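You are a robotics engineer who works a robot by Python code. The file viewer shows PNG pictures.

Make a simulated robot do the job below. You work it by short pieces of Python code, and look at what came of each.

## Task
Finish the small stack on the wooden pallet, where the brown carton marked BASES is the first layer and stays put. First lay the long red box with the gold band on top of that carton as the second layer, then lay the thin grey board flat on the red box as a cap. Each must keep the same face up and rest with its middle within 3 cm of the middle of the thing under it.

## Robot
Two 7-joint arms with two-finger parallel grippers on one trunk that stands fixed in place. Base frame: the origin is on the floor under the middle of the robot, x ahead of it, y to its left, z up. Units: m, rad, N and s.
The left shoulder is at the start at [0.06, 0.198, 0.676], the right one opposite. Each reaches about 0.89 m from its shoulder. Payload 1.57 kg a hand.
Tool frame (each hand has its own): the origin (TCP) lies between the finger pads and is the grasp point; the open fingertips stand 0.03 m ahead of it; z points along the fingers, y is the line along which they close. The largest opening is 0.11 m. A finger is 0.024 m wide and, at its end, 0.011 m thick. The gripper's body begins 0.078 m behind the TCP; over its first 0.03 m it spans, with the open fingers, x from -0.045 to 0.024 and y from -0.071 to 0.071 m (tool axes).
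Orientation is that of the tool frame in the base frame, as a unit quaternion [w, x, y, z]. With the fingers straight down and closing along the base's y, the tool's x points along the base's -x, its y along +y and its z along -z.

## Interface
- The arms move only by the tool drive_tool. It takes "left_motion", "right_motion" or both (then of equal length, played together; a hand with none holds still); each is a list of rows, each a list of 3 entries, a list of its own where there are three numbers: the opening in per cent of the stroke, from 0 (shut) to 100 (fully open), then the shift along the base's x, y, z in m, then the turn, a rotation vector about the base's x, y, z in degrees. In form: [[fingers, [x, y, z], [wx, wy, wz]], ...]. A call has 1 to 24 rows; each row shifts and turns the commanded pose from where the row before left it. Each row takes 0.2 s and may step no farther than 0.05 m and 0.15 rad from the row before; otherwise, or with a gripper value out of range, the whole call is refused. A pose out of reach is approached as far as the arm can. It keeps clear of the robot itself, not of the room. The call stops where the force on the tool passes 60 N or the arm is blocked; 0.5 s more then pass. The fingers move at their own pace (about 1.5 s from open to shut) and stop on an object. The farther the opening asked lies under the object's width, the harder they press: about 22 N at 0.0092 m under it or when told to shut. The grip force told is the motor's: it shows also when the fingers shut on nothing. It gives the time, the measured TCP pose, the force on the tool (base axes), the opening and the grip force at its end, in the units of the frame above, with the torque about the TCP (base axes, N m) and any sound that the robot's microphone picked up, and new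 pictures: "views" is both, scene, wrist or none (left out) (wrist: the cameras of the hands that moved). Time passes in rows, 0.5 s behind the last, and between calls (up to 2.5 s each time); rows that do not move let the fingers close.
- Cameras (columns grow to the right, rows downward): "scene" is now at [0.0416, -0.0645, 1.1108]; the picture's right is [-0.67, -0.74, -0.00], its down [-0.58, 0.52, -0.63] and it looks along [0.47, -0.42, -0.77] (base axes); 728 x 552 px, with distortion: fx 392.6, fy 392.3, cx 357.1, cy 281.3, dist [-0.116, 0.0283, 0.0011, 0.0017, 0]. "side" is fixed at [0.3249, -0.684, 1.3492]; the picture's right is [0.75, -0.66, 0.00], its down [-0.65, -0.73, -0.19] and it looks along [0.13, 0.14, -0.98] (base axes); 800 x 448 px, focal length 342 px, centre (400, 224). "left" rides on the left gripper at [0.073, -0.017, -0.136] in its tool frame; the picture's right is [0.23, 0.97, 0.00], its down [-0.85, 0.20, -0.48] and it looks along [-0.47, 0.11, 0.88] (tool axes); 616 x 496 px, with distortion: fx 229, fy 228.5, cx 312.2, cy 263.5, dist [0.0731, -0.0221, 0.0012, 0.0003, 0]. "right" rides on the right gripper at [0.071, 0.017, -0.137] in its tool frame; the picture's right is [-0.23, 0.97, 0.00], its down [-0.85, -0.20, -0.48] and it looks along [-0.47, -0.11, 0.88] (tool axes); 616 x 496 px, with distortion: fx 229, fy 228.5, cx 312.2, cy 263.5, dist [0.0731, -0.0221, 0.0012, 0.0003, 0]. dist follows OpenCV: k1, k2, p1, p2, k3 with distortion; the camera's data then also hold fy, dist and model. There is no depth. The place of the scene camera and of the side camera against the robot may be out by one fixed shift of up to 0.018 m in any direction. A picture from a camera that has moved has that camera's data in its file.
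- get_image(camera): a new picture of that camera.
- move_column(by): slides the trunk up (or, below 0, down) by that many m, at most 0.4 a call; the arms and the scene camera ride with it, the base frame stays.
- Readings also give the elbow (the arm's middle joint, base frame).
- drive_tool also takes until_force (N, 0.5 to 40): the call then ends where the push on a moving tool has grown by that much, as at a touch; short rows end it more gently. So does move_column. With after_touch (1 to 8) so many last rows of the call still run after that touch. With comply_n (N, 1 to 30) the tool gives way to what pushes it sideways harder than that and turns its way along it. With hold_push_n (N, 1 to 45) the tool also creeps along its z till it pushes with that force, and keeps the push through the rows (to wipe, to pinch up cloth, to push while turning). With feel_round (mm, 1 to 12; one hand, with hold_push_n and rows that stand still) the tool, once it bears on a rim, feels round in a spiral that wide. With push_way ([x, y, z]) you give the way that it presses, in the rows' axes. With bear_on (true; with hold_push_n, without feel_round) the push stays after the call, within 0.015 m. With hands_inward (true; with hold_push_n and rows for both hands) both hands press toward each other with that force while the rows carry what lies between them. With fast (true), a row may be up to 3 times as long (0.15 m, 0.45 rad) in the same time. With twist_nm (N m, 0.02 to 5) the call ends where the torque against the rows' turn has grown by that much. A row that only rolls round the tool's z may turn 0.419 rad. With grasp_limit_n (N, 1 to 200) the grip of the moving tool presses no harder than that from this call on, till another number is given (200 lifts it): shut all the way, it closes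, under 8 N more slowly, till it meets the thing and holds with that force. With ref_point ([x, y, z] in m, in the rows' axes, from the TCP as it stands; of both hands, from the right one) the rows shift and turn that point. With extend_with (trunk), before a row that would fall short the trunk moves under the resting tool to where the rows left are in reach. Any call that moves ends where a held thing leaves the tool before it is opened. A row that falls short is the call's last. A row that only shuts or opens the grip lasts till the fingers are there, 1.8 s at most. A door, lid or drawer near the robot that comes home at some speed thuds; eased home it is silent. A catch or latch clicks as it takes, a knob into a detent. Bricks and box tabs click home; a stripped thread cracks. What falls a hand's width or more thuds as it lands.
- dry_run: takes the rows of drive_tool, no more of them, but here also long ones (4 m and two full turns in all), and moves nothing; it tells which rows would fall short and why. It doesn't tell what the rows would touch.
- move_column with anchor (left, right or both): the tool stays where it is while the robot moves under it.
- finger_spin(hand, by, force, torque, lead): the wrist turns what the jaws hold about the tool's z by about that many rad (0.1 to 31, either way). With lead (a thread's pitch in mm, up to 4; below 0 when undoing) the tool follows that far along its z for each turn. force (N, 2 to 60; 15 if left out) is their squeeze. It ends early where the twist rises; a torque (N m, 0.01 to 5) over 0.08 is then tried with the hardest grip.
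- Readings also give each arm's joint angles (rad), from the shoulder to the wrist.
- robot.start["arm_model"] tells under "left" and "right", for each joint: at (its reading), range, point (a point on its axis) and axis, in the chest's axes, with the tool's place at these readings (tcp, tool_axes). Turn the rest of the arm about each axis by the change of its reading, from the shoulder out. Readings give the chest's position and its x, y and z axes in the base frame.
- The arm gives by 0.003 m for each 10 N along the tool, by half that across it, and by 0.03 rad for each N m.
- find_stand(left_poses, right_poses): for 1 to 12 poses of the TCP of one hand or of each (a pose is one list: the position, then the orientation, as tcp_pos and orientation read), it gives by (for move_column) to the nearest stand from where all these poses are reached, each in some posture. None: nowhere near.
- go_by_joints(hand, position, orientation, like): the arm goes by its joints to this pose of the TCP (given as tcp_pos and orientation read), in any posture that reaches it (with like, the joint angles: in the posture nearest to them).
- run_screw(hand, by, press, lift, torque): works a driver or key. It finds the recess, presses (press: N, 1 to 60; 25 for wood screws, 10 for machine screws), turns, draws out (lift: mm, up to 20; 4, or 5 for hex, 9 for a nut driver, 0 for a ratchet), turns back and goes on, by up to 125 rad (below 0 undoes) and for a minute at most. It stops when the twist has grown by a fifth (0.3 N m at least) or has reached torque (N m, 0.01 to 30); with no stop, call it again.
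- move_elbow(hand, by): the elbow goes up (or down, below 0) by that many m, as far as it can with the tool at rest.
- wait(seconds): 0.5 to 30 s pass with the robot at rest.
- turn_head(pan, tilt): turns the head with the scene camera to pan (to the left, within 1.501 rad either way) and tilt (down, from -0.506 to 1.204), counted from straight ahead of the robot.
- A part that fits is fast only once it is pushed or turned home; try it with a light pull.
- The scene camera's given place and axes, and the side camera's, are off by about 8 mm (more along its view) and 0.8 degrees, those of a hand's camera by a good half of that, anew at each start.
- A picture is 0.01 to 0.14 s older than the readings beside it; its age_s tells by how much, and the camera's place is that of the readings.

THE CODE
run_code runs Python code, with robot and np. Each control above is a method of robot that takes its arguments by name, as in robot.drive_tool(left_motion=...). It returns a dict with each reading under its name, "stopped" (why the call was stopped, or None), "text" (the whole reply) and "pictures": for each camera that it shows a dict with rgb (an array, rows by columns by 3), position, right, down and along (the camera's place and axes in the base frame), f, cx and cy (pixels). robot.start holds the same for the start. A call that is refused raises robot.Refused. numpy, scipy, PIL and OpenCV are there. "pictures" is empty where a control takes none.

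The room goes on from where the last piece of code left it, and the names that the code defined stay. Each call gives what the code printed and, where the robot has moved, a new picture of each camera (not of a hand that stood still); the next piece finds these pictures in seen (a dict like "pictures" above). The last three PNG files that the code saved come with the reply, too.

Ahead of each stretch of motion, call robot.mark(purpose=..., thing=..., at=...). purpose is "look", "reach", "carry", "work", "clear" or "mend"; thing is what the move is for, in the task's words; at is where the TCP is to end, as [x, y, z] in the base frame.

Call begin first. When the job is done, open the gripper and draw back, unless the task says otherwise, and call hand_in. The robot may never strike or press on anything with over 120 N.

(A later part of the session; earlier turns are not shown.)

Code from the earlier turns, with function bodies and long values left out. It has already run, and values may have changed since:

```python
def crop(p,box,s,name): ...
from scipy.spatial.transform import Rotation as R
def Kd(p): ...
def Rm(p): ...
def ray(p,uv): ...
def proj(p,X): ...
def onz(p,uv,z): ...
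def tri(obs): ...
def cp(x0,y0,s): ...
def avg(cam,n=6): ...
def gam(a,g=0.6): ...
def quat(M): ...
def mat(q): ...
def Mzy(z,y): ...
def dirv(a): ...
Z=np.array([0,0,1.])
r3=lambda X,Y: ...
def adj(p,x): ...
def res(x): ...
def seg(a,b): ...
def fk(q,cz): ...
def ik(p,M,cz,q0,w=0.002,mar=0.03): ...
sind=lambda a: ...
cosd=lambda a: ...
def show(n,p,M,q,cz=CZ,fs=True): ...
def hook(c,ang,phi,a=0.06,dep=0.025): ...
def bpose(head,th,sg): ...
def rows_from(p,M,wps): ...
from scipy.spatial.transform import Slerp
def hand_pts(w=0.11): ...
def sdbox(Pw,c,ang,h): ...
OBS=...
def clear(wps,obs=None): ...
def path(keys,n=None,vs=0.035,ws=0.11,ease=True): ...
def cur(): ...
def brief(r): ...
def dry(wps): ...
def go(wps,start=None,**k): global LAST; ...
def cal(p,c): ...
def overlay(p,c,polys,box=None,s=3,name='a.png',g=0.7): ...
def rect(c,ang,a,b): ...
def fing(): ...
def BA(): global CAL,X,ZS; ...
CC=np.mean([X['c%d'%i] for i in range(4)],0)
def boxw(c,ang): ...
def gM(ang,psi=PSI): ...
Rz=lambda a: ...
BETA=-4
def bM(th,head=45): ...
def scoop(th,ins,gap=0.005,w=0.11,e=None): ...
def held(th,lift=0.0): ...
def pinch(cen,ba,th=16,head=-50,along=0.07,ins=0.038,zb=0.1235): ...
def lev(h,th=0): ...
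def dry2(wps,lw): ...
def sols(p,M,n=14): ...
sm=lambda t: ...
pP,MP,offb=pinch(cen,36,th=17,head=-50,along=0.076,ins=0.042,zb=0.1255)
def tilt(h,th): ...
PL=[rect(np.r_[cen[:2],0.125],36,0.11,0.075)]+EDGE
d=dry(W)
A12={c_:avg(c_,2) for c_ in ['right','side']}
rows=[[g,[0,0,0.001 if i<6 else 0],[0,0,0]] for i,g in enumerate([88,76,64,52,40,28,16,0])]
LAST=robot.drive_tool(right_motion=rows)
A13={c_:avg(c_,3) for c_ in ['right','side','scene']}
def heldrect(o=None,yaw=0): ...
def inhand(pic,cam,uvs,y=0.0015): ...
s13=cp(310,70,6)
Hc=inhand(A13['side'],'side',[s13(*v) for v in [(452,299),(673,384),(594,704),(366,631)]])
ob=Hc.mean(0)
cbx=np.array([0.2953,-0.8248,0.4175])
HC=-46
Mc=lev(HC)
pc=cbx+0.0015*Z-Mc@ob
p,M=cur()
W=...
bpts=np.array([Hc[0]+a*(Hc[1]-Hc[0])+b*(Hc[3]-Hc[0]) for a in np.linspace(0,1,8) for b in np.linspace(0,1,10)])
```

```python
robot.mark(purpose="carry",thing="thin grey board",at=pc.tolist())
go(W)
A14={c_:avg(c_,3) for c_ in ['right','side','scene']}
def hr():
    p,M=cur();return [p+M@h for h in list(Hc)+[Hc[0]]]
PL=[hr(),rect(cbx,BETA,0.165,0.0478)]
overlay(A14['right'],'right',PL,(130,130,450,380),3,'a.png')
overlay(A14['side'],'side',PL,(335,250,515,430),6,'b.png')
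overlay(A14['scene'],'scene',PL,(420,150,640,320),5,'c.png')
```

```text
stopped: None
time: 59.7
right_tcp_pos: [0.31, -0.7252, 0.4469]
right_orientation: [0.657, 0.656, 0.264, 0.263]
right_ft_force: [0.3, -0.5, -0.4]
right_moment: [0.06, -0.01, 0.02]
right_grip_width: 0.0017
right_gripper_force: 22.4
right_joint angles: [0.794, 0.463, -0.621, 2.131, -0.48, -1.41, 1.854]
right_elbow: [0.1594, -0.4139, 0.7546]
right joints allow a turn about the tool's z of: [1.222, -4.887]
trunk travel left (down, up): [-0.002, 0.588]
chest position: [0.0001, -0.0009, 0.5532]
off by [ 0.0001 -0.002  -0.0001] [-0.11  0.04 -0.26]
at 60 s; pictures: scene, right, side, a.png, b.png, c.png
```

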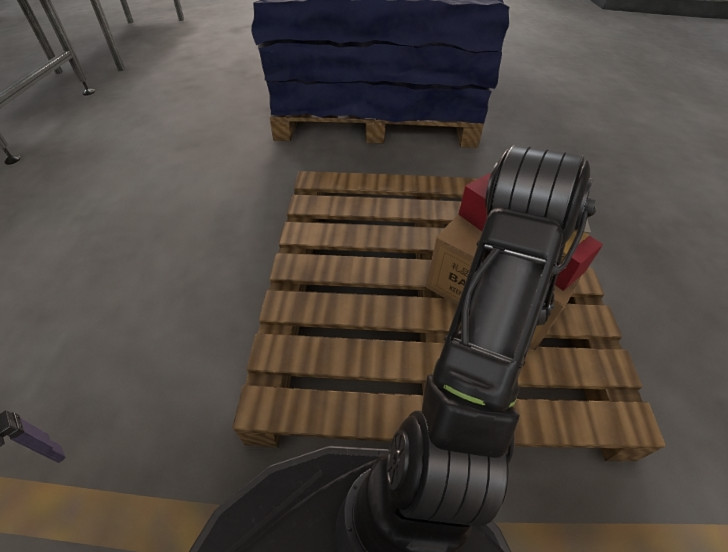

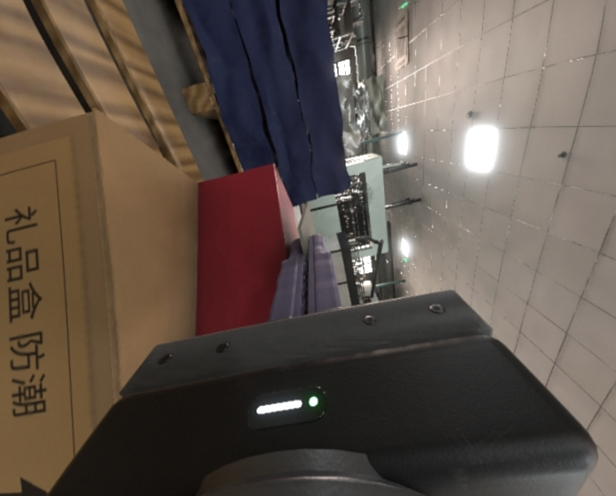

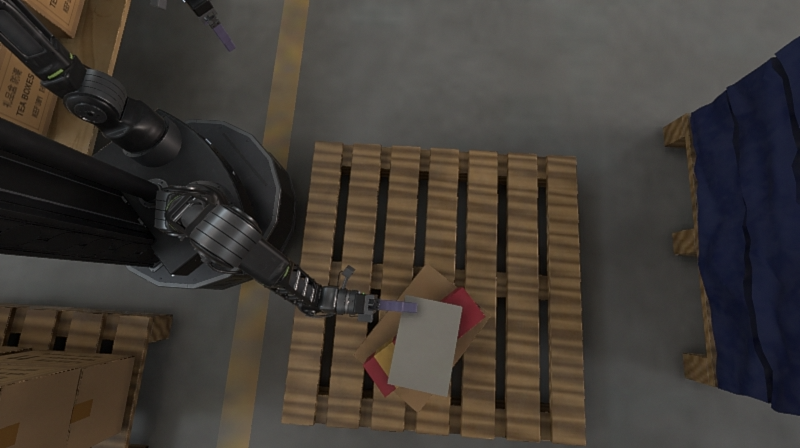

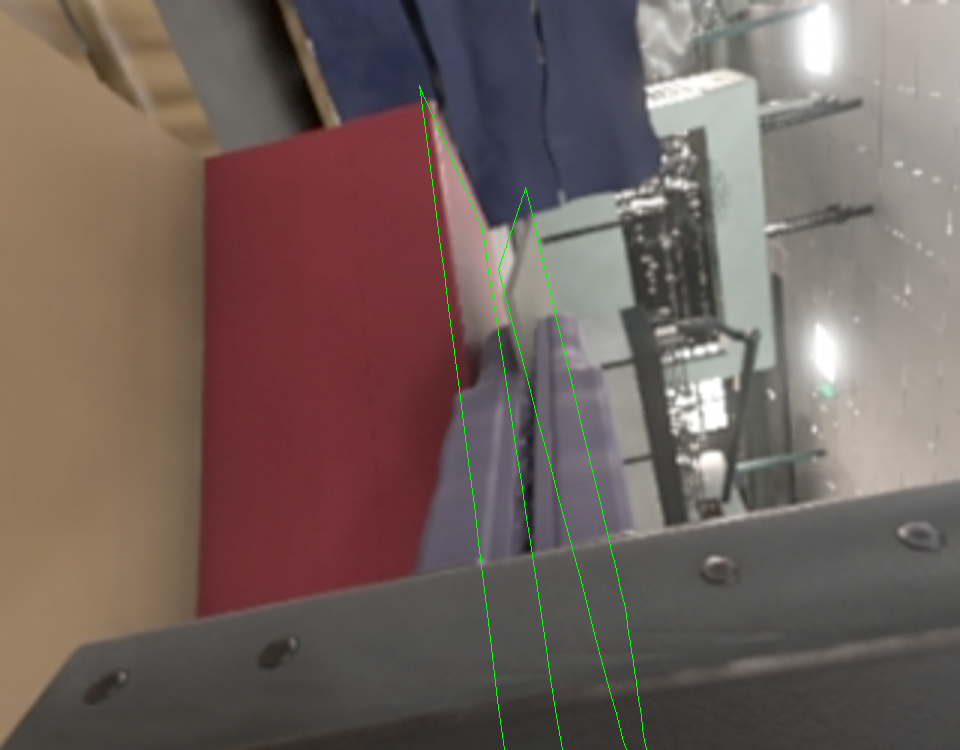

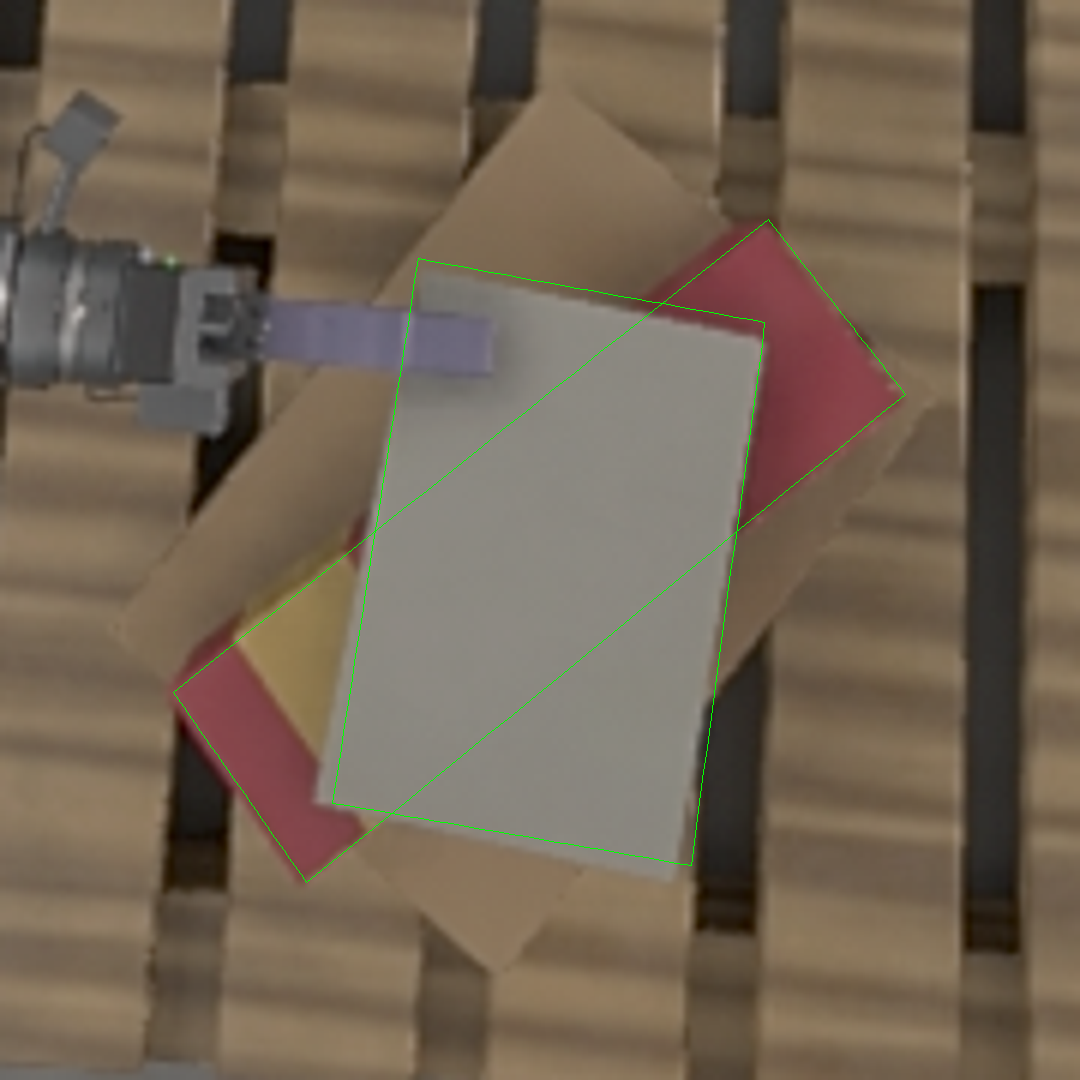

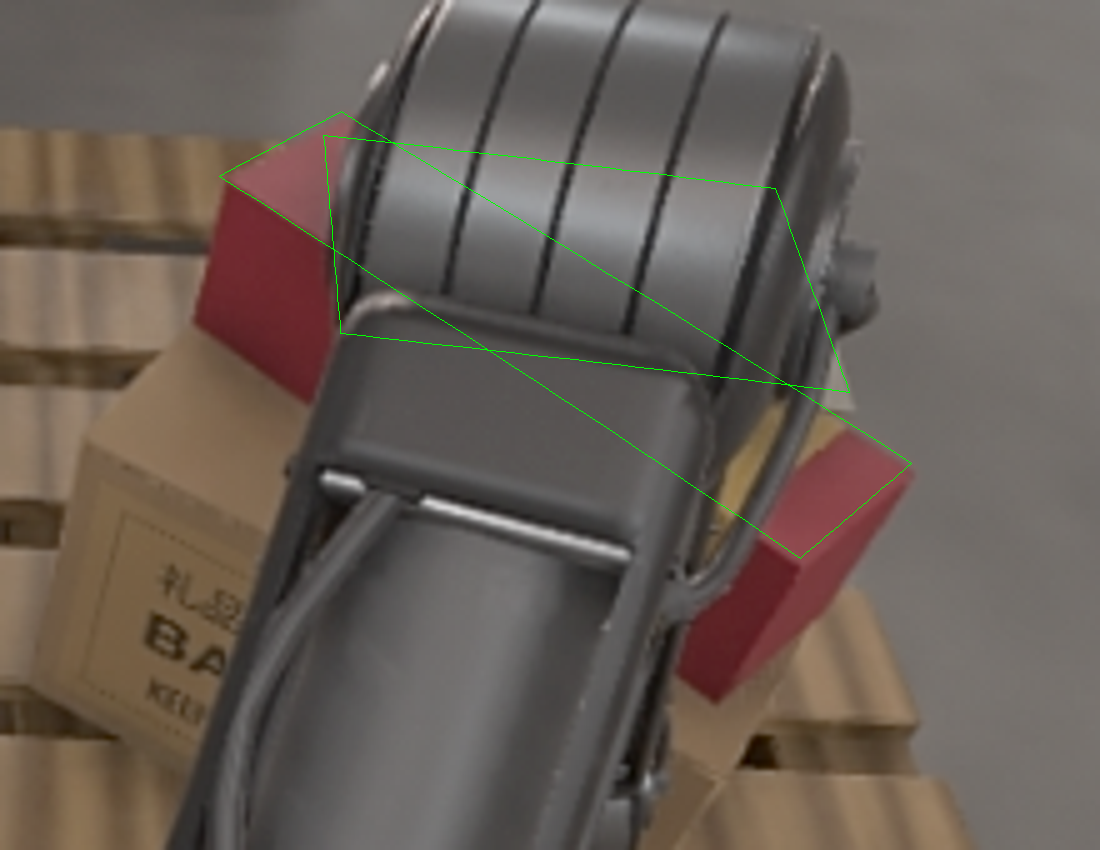

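```python
s14=cp(335,250,6)
Hc=inhand(A14['side'],'side',[s14(*v) for v in [(418,266),(766,341),(674,882),(314,803)]]);ob=Hc.mean(0);ob[1]=0;print(Hc,ob)
pc=cbx+0.0015*Z-Mc@ob
p,M=cur();print(pc-p)
W=[(0,np.r_[(p+f*(pc-p))[:2],pc[2]+h],Mc) for f,h in [(0.35,0.022),(0.7,0.016),(1,0.011),(1,0.007),(1,0.005),(1,0.003),(1,0.0015),(1,0),(1,-0.0015),(1,-0.003),(1,-0.004)]]
d=dry(W);print(d,clear(W));assert 'every row' in d
go(W,until_force=2)
A15={c_:avg(c_,3) for c_ in ['right','side']}
PL=[hr(),rect(cbx,BETA,0.165,0.0478)]
overlay(A15['right'],'right',[],(220,150,380,330),5,'a.png')
overlay(A15['side'],'side',PL,(335,250,515,430),5,'b.png')
```

```text
[[ 0.033   0.0015 -0.0033]
 [ 0.0146  0.0015  0.148 ]
 [-0.2036  0.0015  0.1217]
 [-0.1863  0.0015 -0.0277]] [-0.0856  0.      0.0597]
[ 0.0054  0.0028 -0.0279]
every row is in reach {'carton/body': (0.028, 10), 'box/finger': (0.026, 1)}
stopped: stopped in row 9 (right hand): the force on the tool changed by as much as was asked; the commanded pose now lies on the row's line, as far along as the tool got
time: 62.0
right_tcp_pos: [0.3134, -0.7219, 0.4206]
right_orientation: [0.656, 0.655, 0.267, 0.265]
right_ft_force: [0.6, 0.2, 0.1]
right_moment: [0.01, 0.01, -0.04]
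right_grip_width: 0.0017
right_gripper_force: 22.0
right_joint angles: [1.072, 0.496, -0.309, 2.103, -0.515, -1.41, 1.73]
right_elbow: [0.1375, -0.4341, 0.7389]
right joints allow a turn about the tool's z of: [1.396, -4.712]
trunk travel left (down, up): [-0.002, 0.588]
chest position: [0.0001, -0.001, 0.5543]
stopped in row 9 (right hand): the force on the tool changed by as much as was asked; the commanded pose now lies on the row's line, as far along as the tool got
off by [-0.002   0.0005  0.0056] [-0.14  0.12  0.17]
at 62 s; pictures: scene, right, side, a.png, b.png
```

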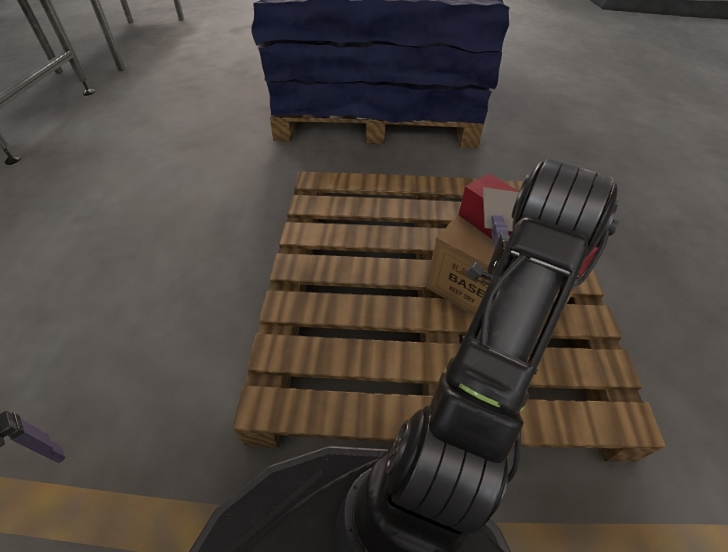

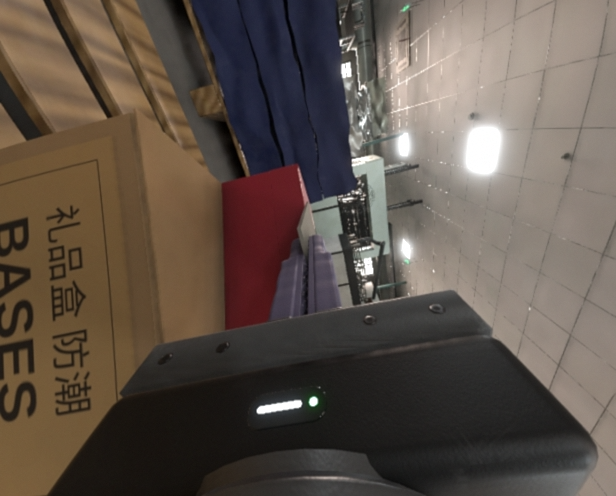

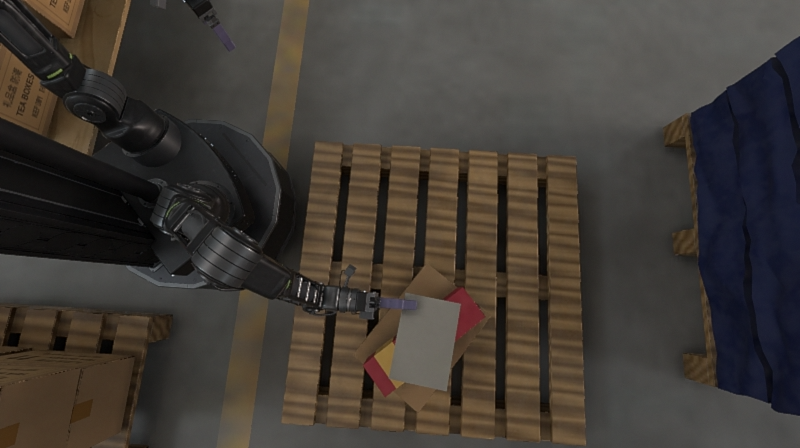

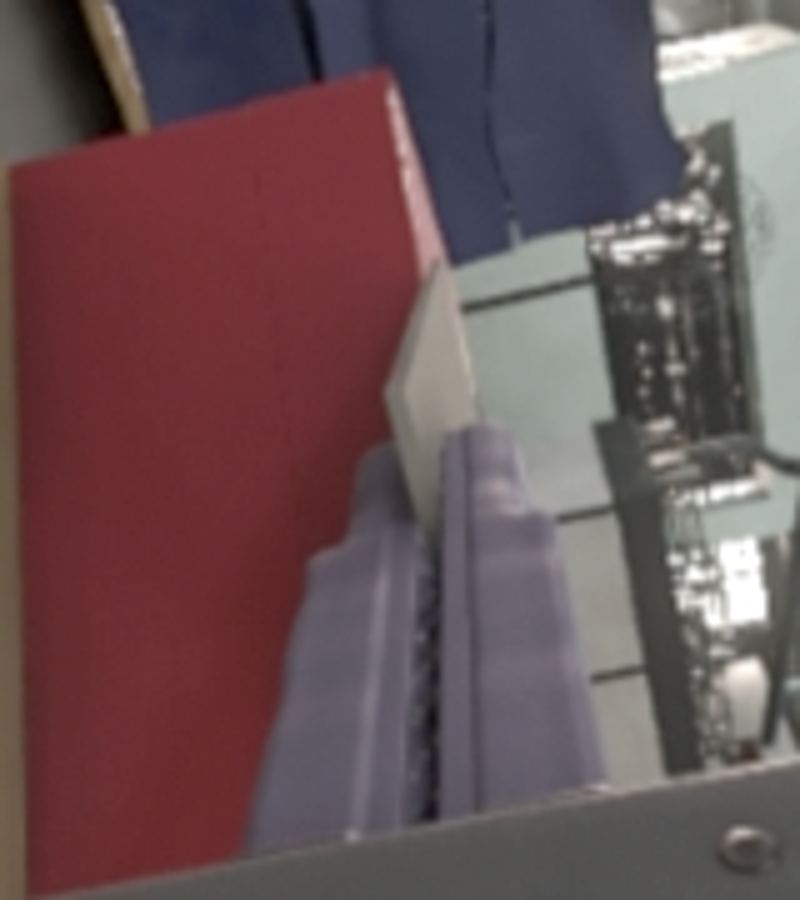

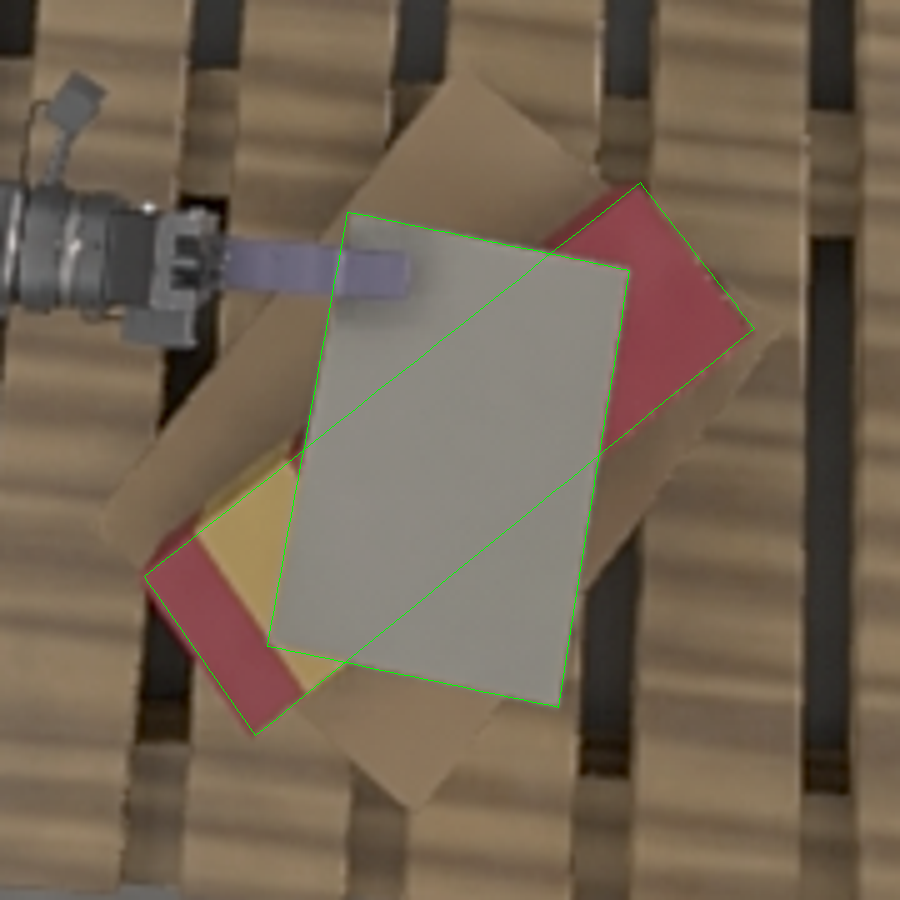

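```python
p,M=cur();bc=p+M@ob;print('board middle',bc,cbx)
e=M@(Hc[0]-Hc[3]);OBS['board']=(bc,np.degrees(np.arctan2(e[1],e[0])),np.array([0.11,0.075,0.0015]))
p1=p+0.065*dirv(95);p2=p+0.17*dirv(80)+0.01*Z
Wr=[(40,p,M)]+path([(40,p,M),(50,p1,M),(100,p2,lev(-46,12))],n=9)
print(clear(Wr),dry(Wr),p2)
```

```text
board middle [ 0.2936 -0.8243  0.4209] [ 0.2953 -0.8248  0.4175]
{'carton/finger': (0.059, 2), 'carton/body': (0.033, 0), 'box/finger': (0.026, 0), 'board/finger': (0.02, 0)} right hand would fall short: row 8, 9, 10 (row 8: joint 4 at its end (1 is at the shoulder); short by 0.009 m and 0.017 rad; the last pose is in reach with the trunk moved by 0.1 m; with extend_with the robot looks for a place from which the rows are in reach) [ 0.3429 -0.5545  0.4306]
at 62 s; pictures: scene, side
```

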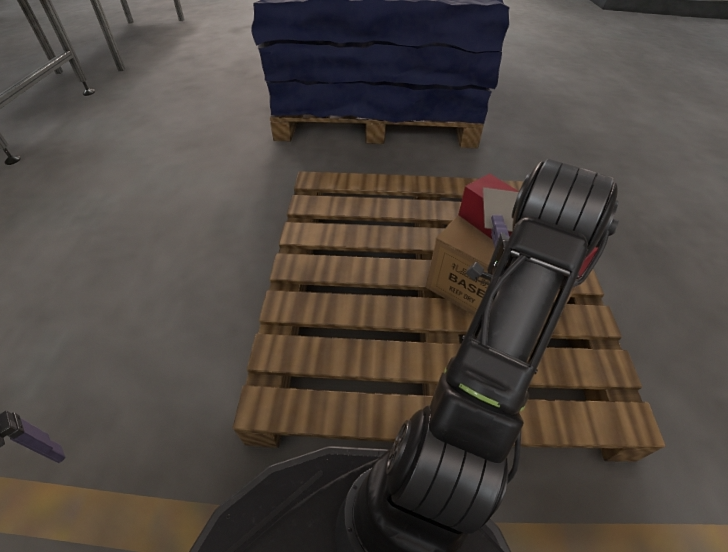

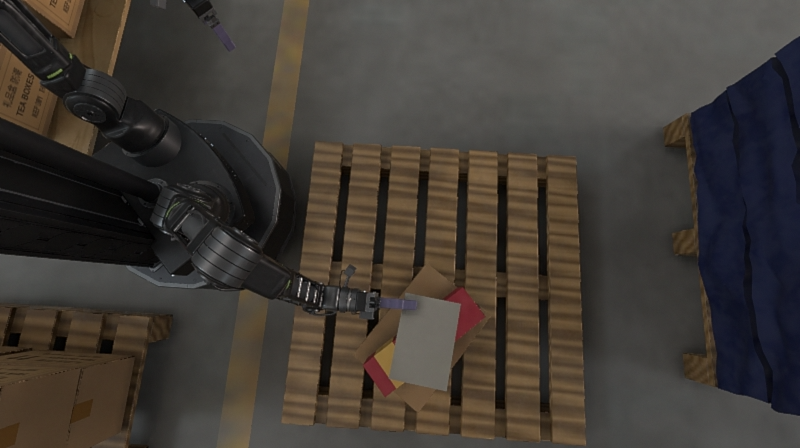

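```python
p1=p+0.065*dirv(85);p2=np.array([0.45,-0.53,0.425])
Wr=[(40,p,M)]+path([(40,p,M),(50,p1,M),(100,p2,lev(-40,15))],n=10)
d=dry(Wr);print(clear(Wr),d);assert 'every row' in d
robot.mark(purpose="clear",thing="thin grey board",at=p2.tolist())
go(Wr)
A16={c_:avg(c_,3) for c_ in ['right','side','scene']}
overlay(A16['side'],'side',[rect(CC,9,0.17,0.119)],(335,250,515,430),6,'b.png')
overlay(A16['scene'],'scene',[],(410,150,630,360),5,'c.png')
```

```text
{'carton/finger': (0.059, 2), 'carton/body': (0.033, 0), 'box/finger': (0.026, 0), 'board/finger': (0.02, 0)} every row is in reach
stopped: None
time: 65.5
right_tcp_pos: [0.4514, -0.5312, 0.4273]
right_orientation: [0.551, 0.72, 0.334, 0.258]
right_ft_force: [-0.3, -0.3, -0.6]
right_moment: [0.0, -0.01, -0.02]
right_grip_width: 0.1099
right_gripper_force: 0.0
right_joint angles: [1.489, 0.333, 0.785, 2.457, 0.014, -1.1, 1.068]
right_elbow: [0.0938, -0.4102, 0.7769]
right joints allow a turn about the tool's z of: [3.665, -4.363]
trunk travel left (down, up): [-0.002, 0.588]
chest position: [0.0004, -0.0002, 0.5525]
off by [ 0.0014 -0.0012  0.0023] [ 0.19 -0.08 -0.08]
at 65 s; pictures: scene, right, side, b.png, c.png
```

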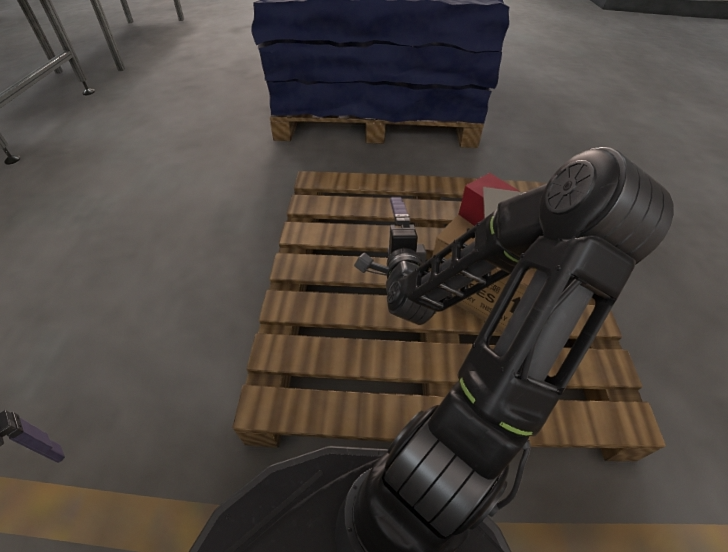

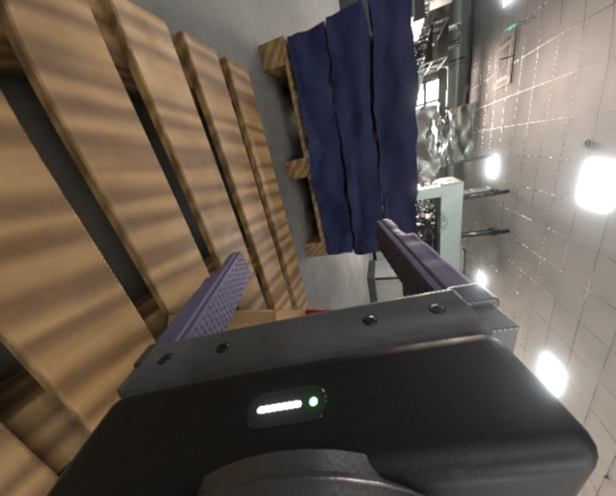

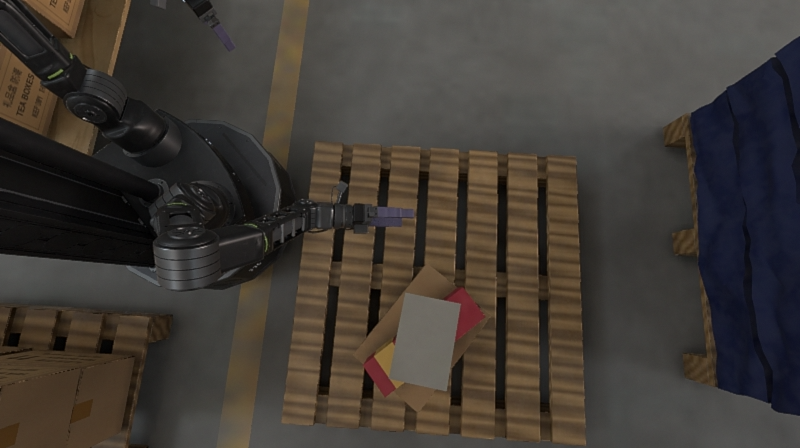

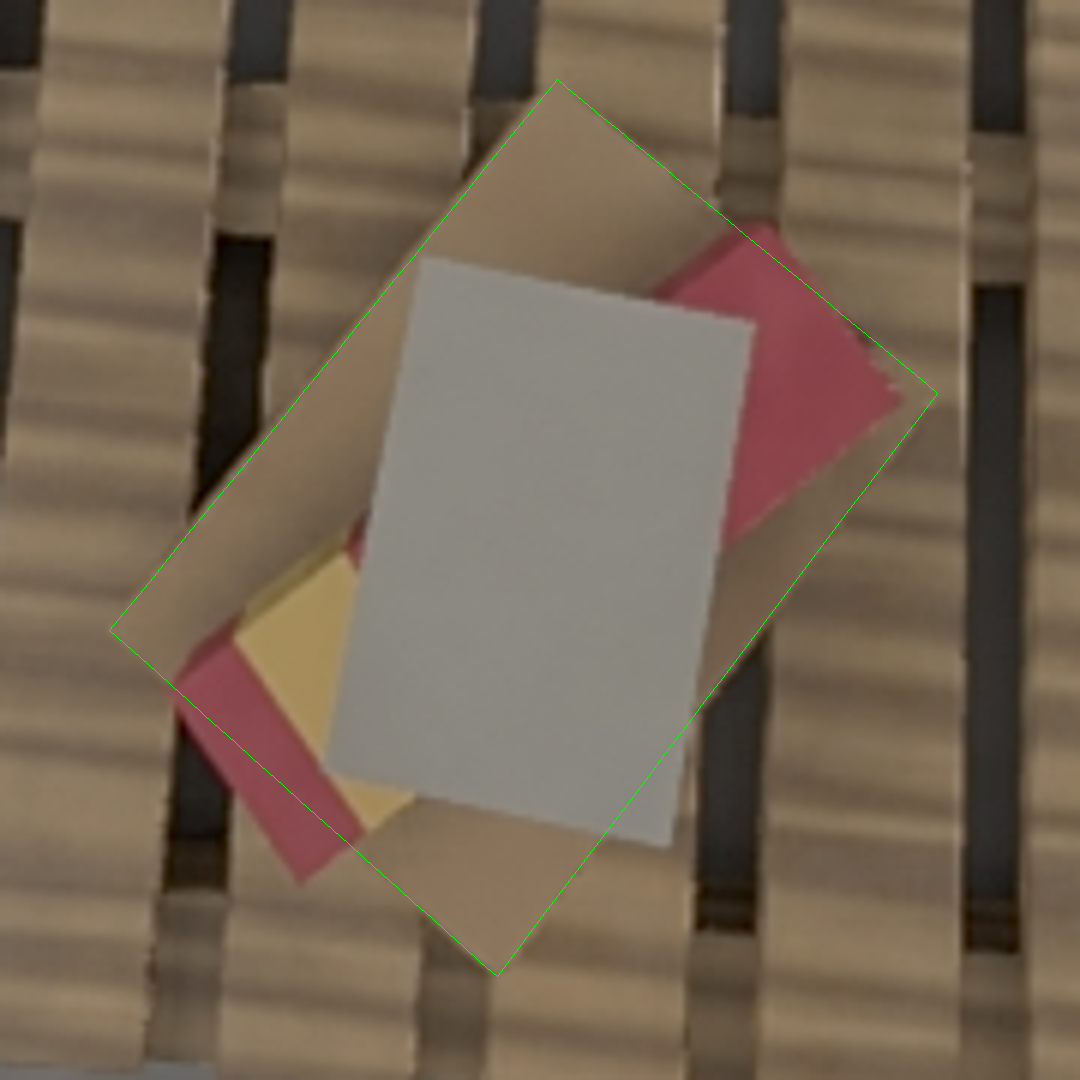

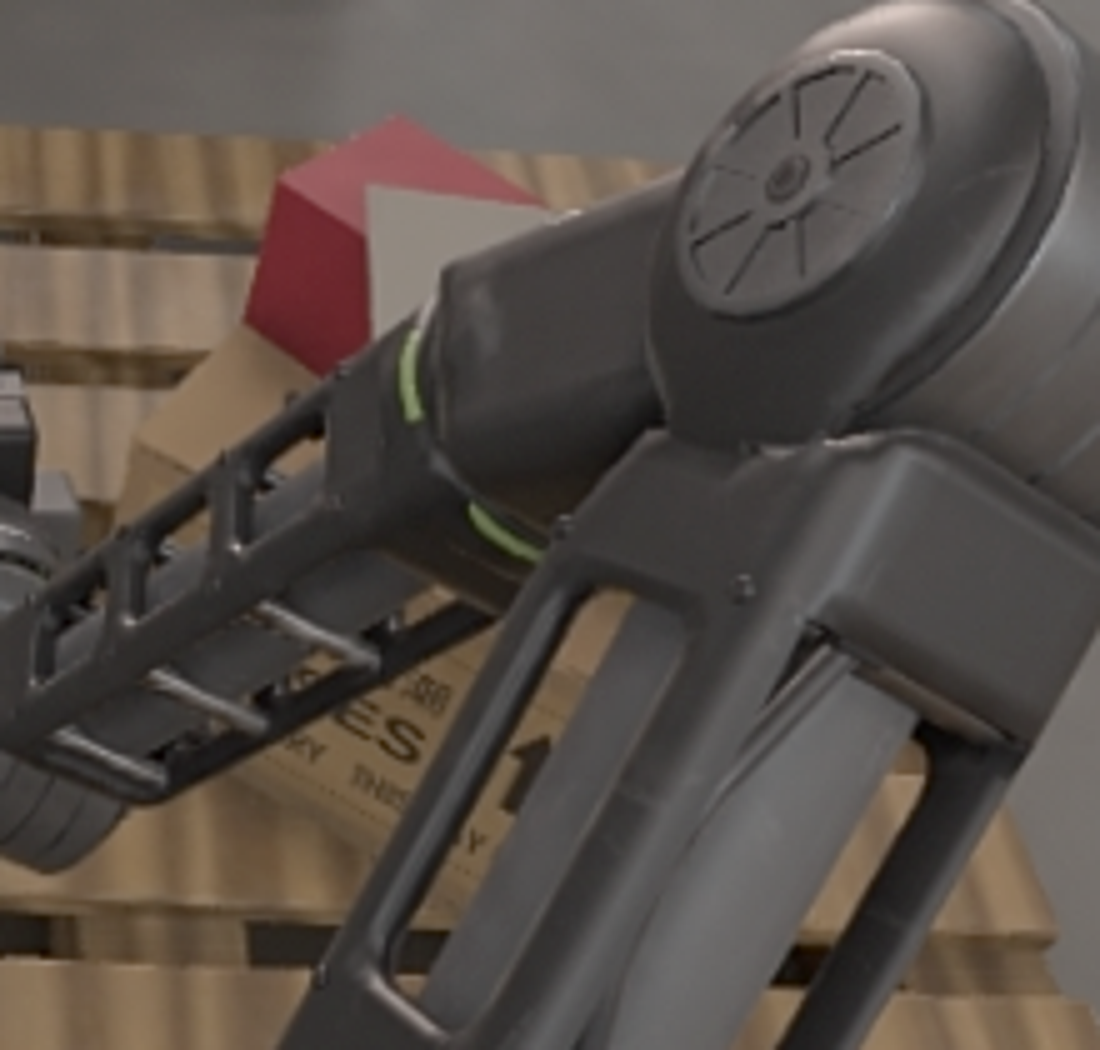

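```python
q=cal(A16['side'],'side')
bd=np.array([onz(q,s14(*v),0.422) for v in [(421,254),(757,323),(670,849),(323,774)]])
bx=np.array([onz(q,s14(*v),0.418) for v in [(768,221),(908,396),(303,886),(171,695)]])
print('board',bd.mean(0),[round(float(np.linalg.norm(bd[i]-bd[i-1])),4) for i in range(4)])
print('box',bx.mean(0),'carton',CC)
print('box-carton',np.linalg.norm((bx.mean(0)-CC)[:2]),'board-box',np.linalg.norm((bd.mean(0)-bx.mean(0))[:2]))
```

```text
board [ 0.2944 -0.8247  0.422 ] [0.2206, 0.1514, 0.2208, 0.1496]
box [ 0.2944 -0.8252  0.418 ] carton [ 0.2956 -0.8238  0.3208]
box-carton 0.0018594493498830815 board-box 0.0005622606110141186
at 65 s; pictures: none, as the robot has not moved
```

Request:
hand_in()

```text
Handed in.
```

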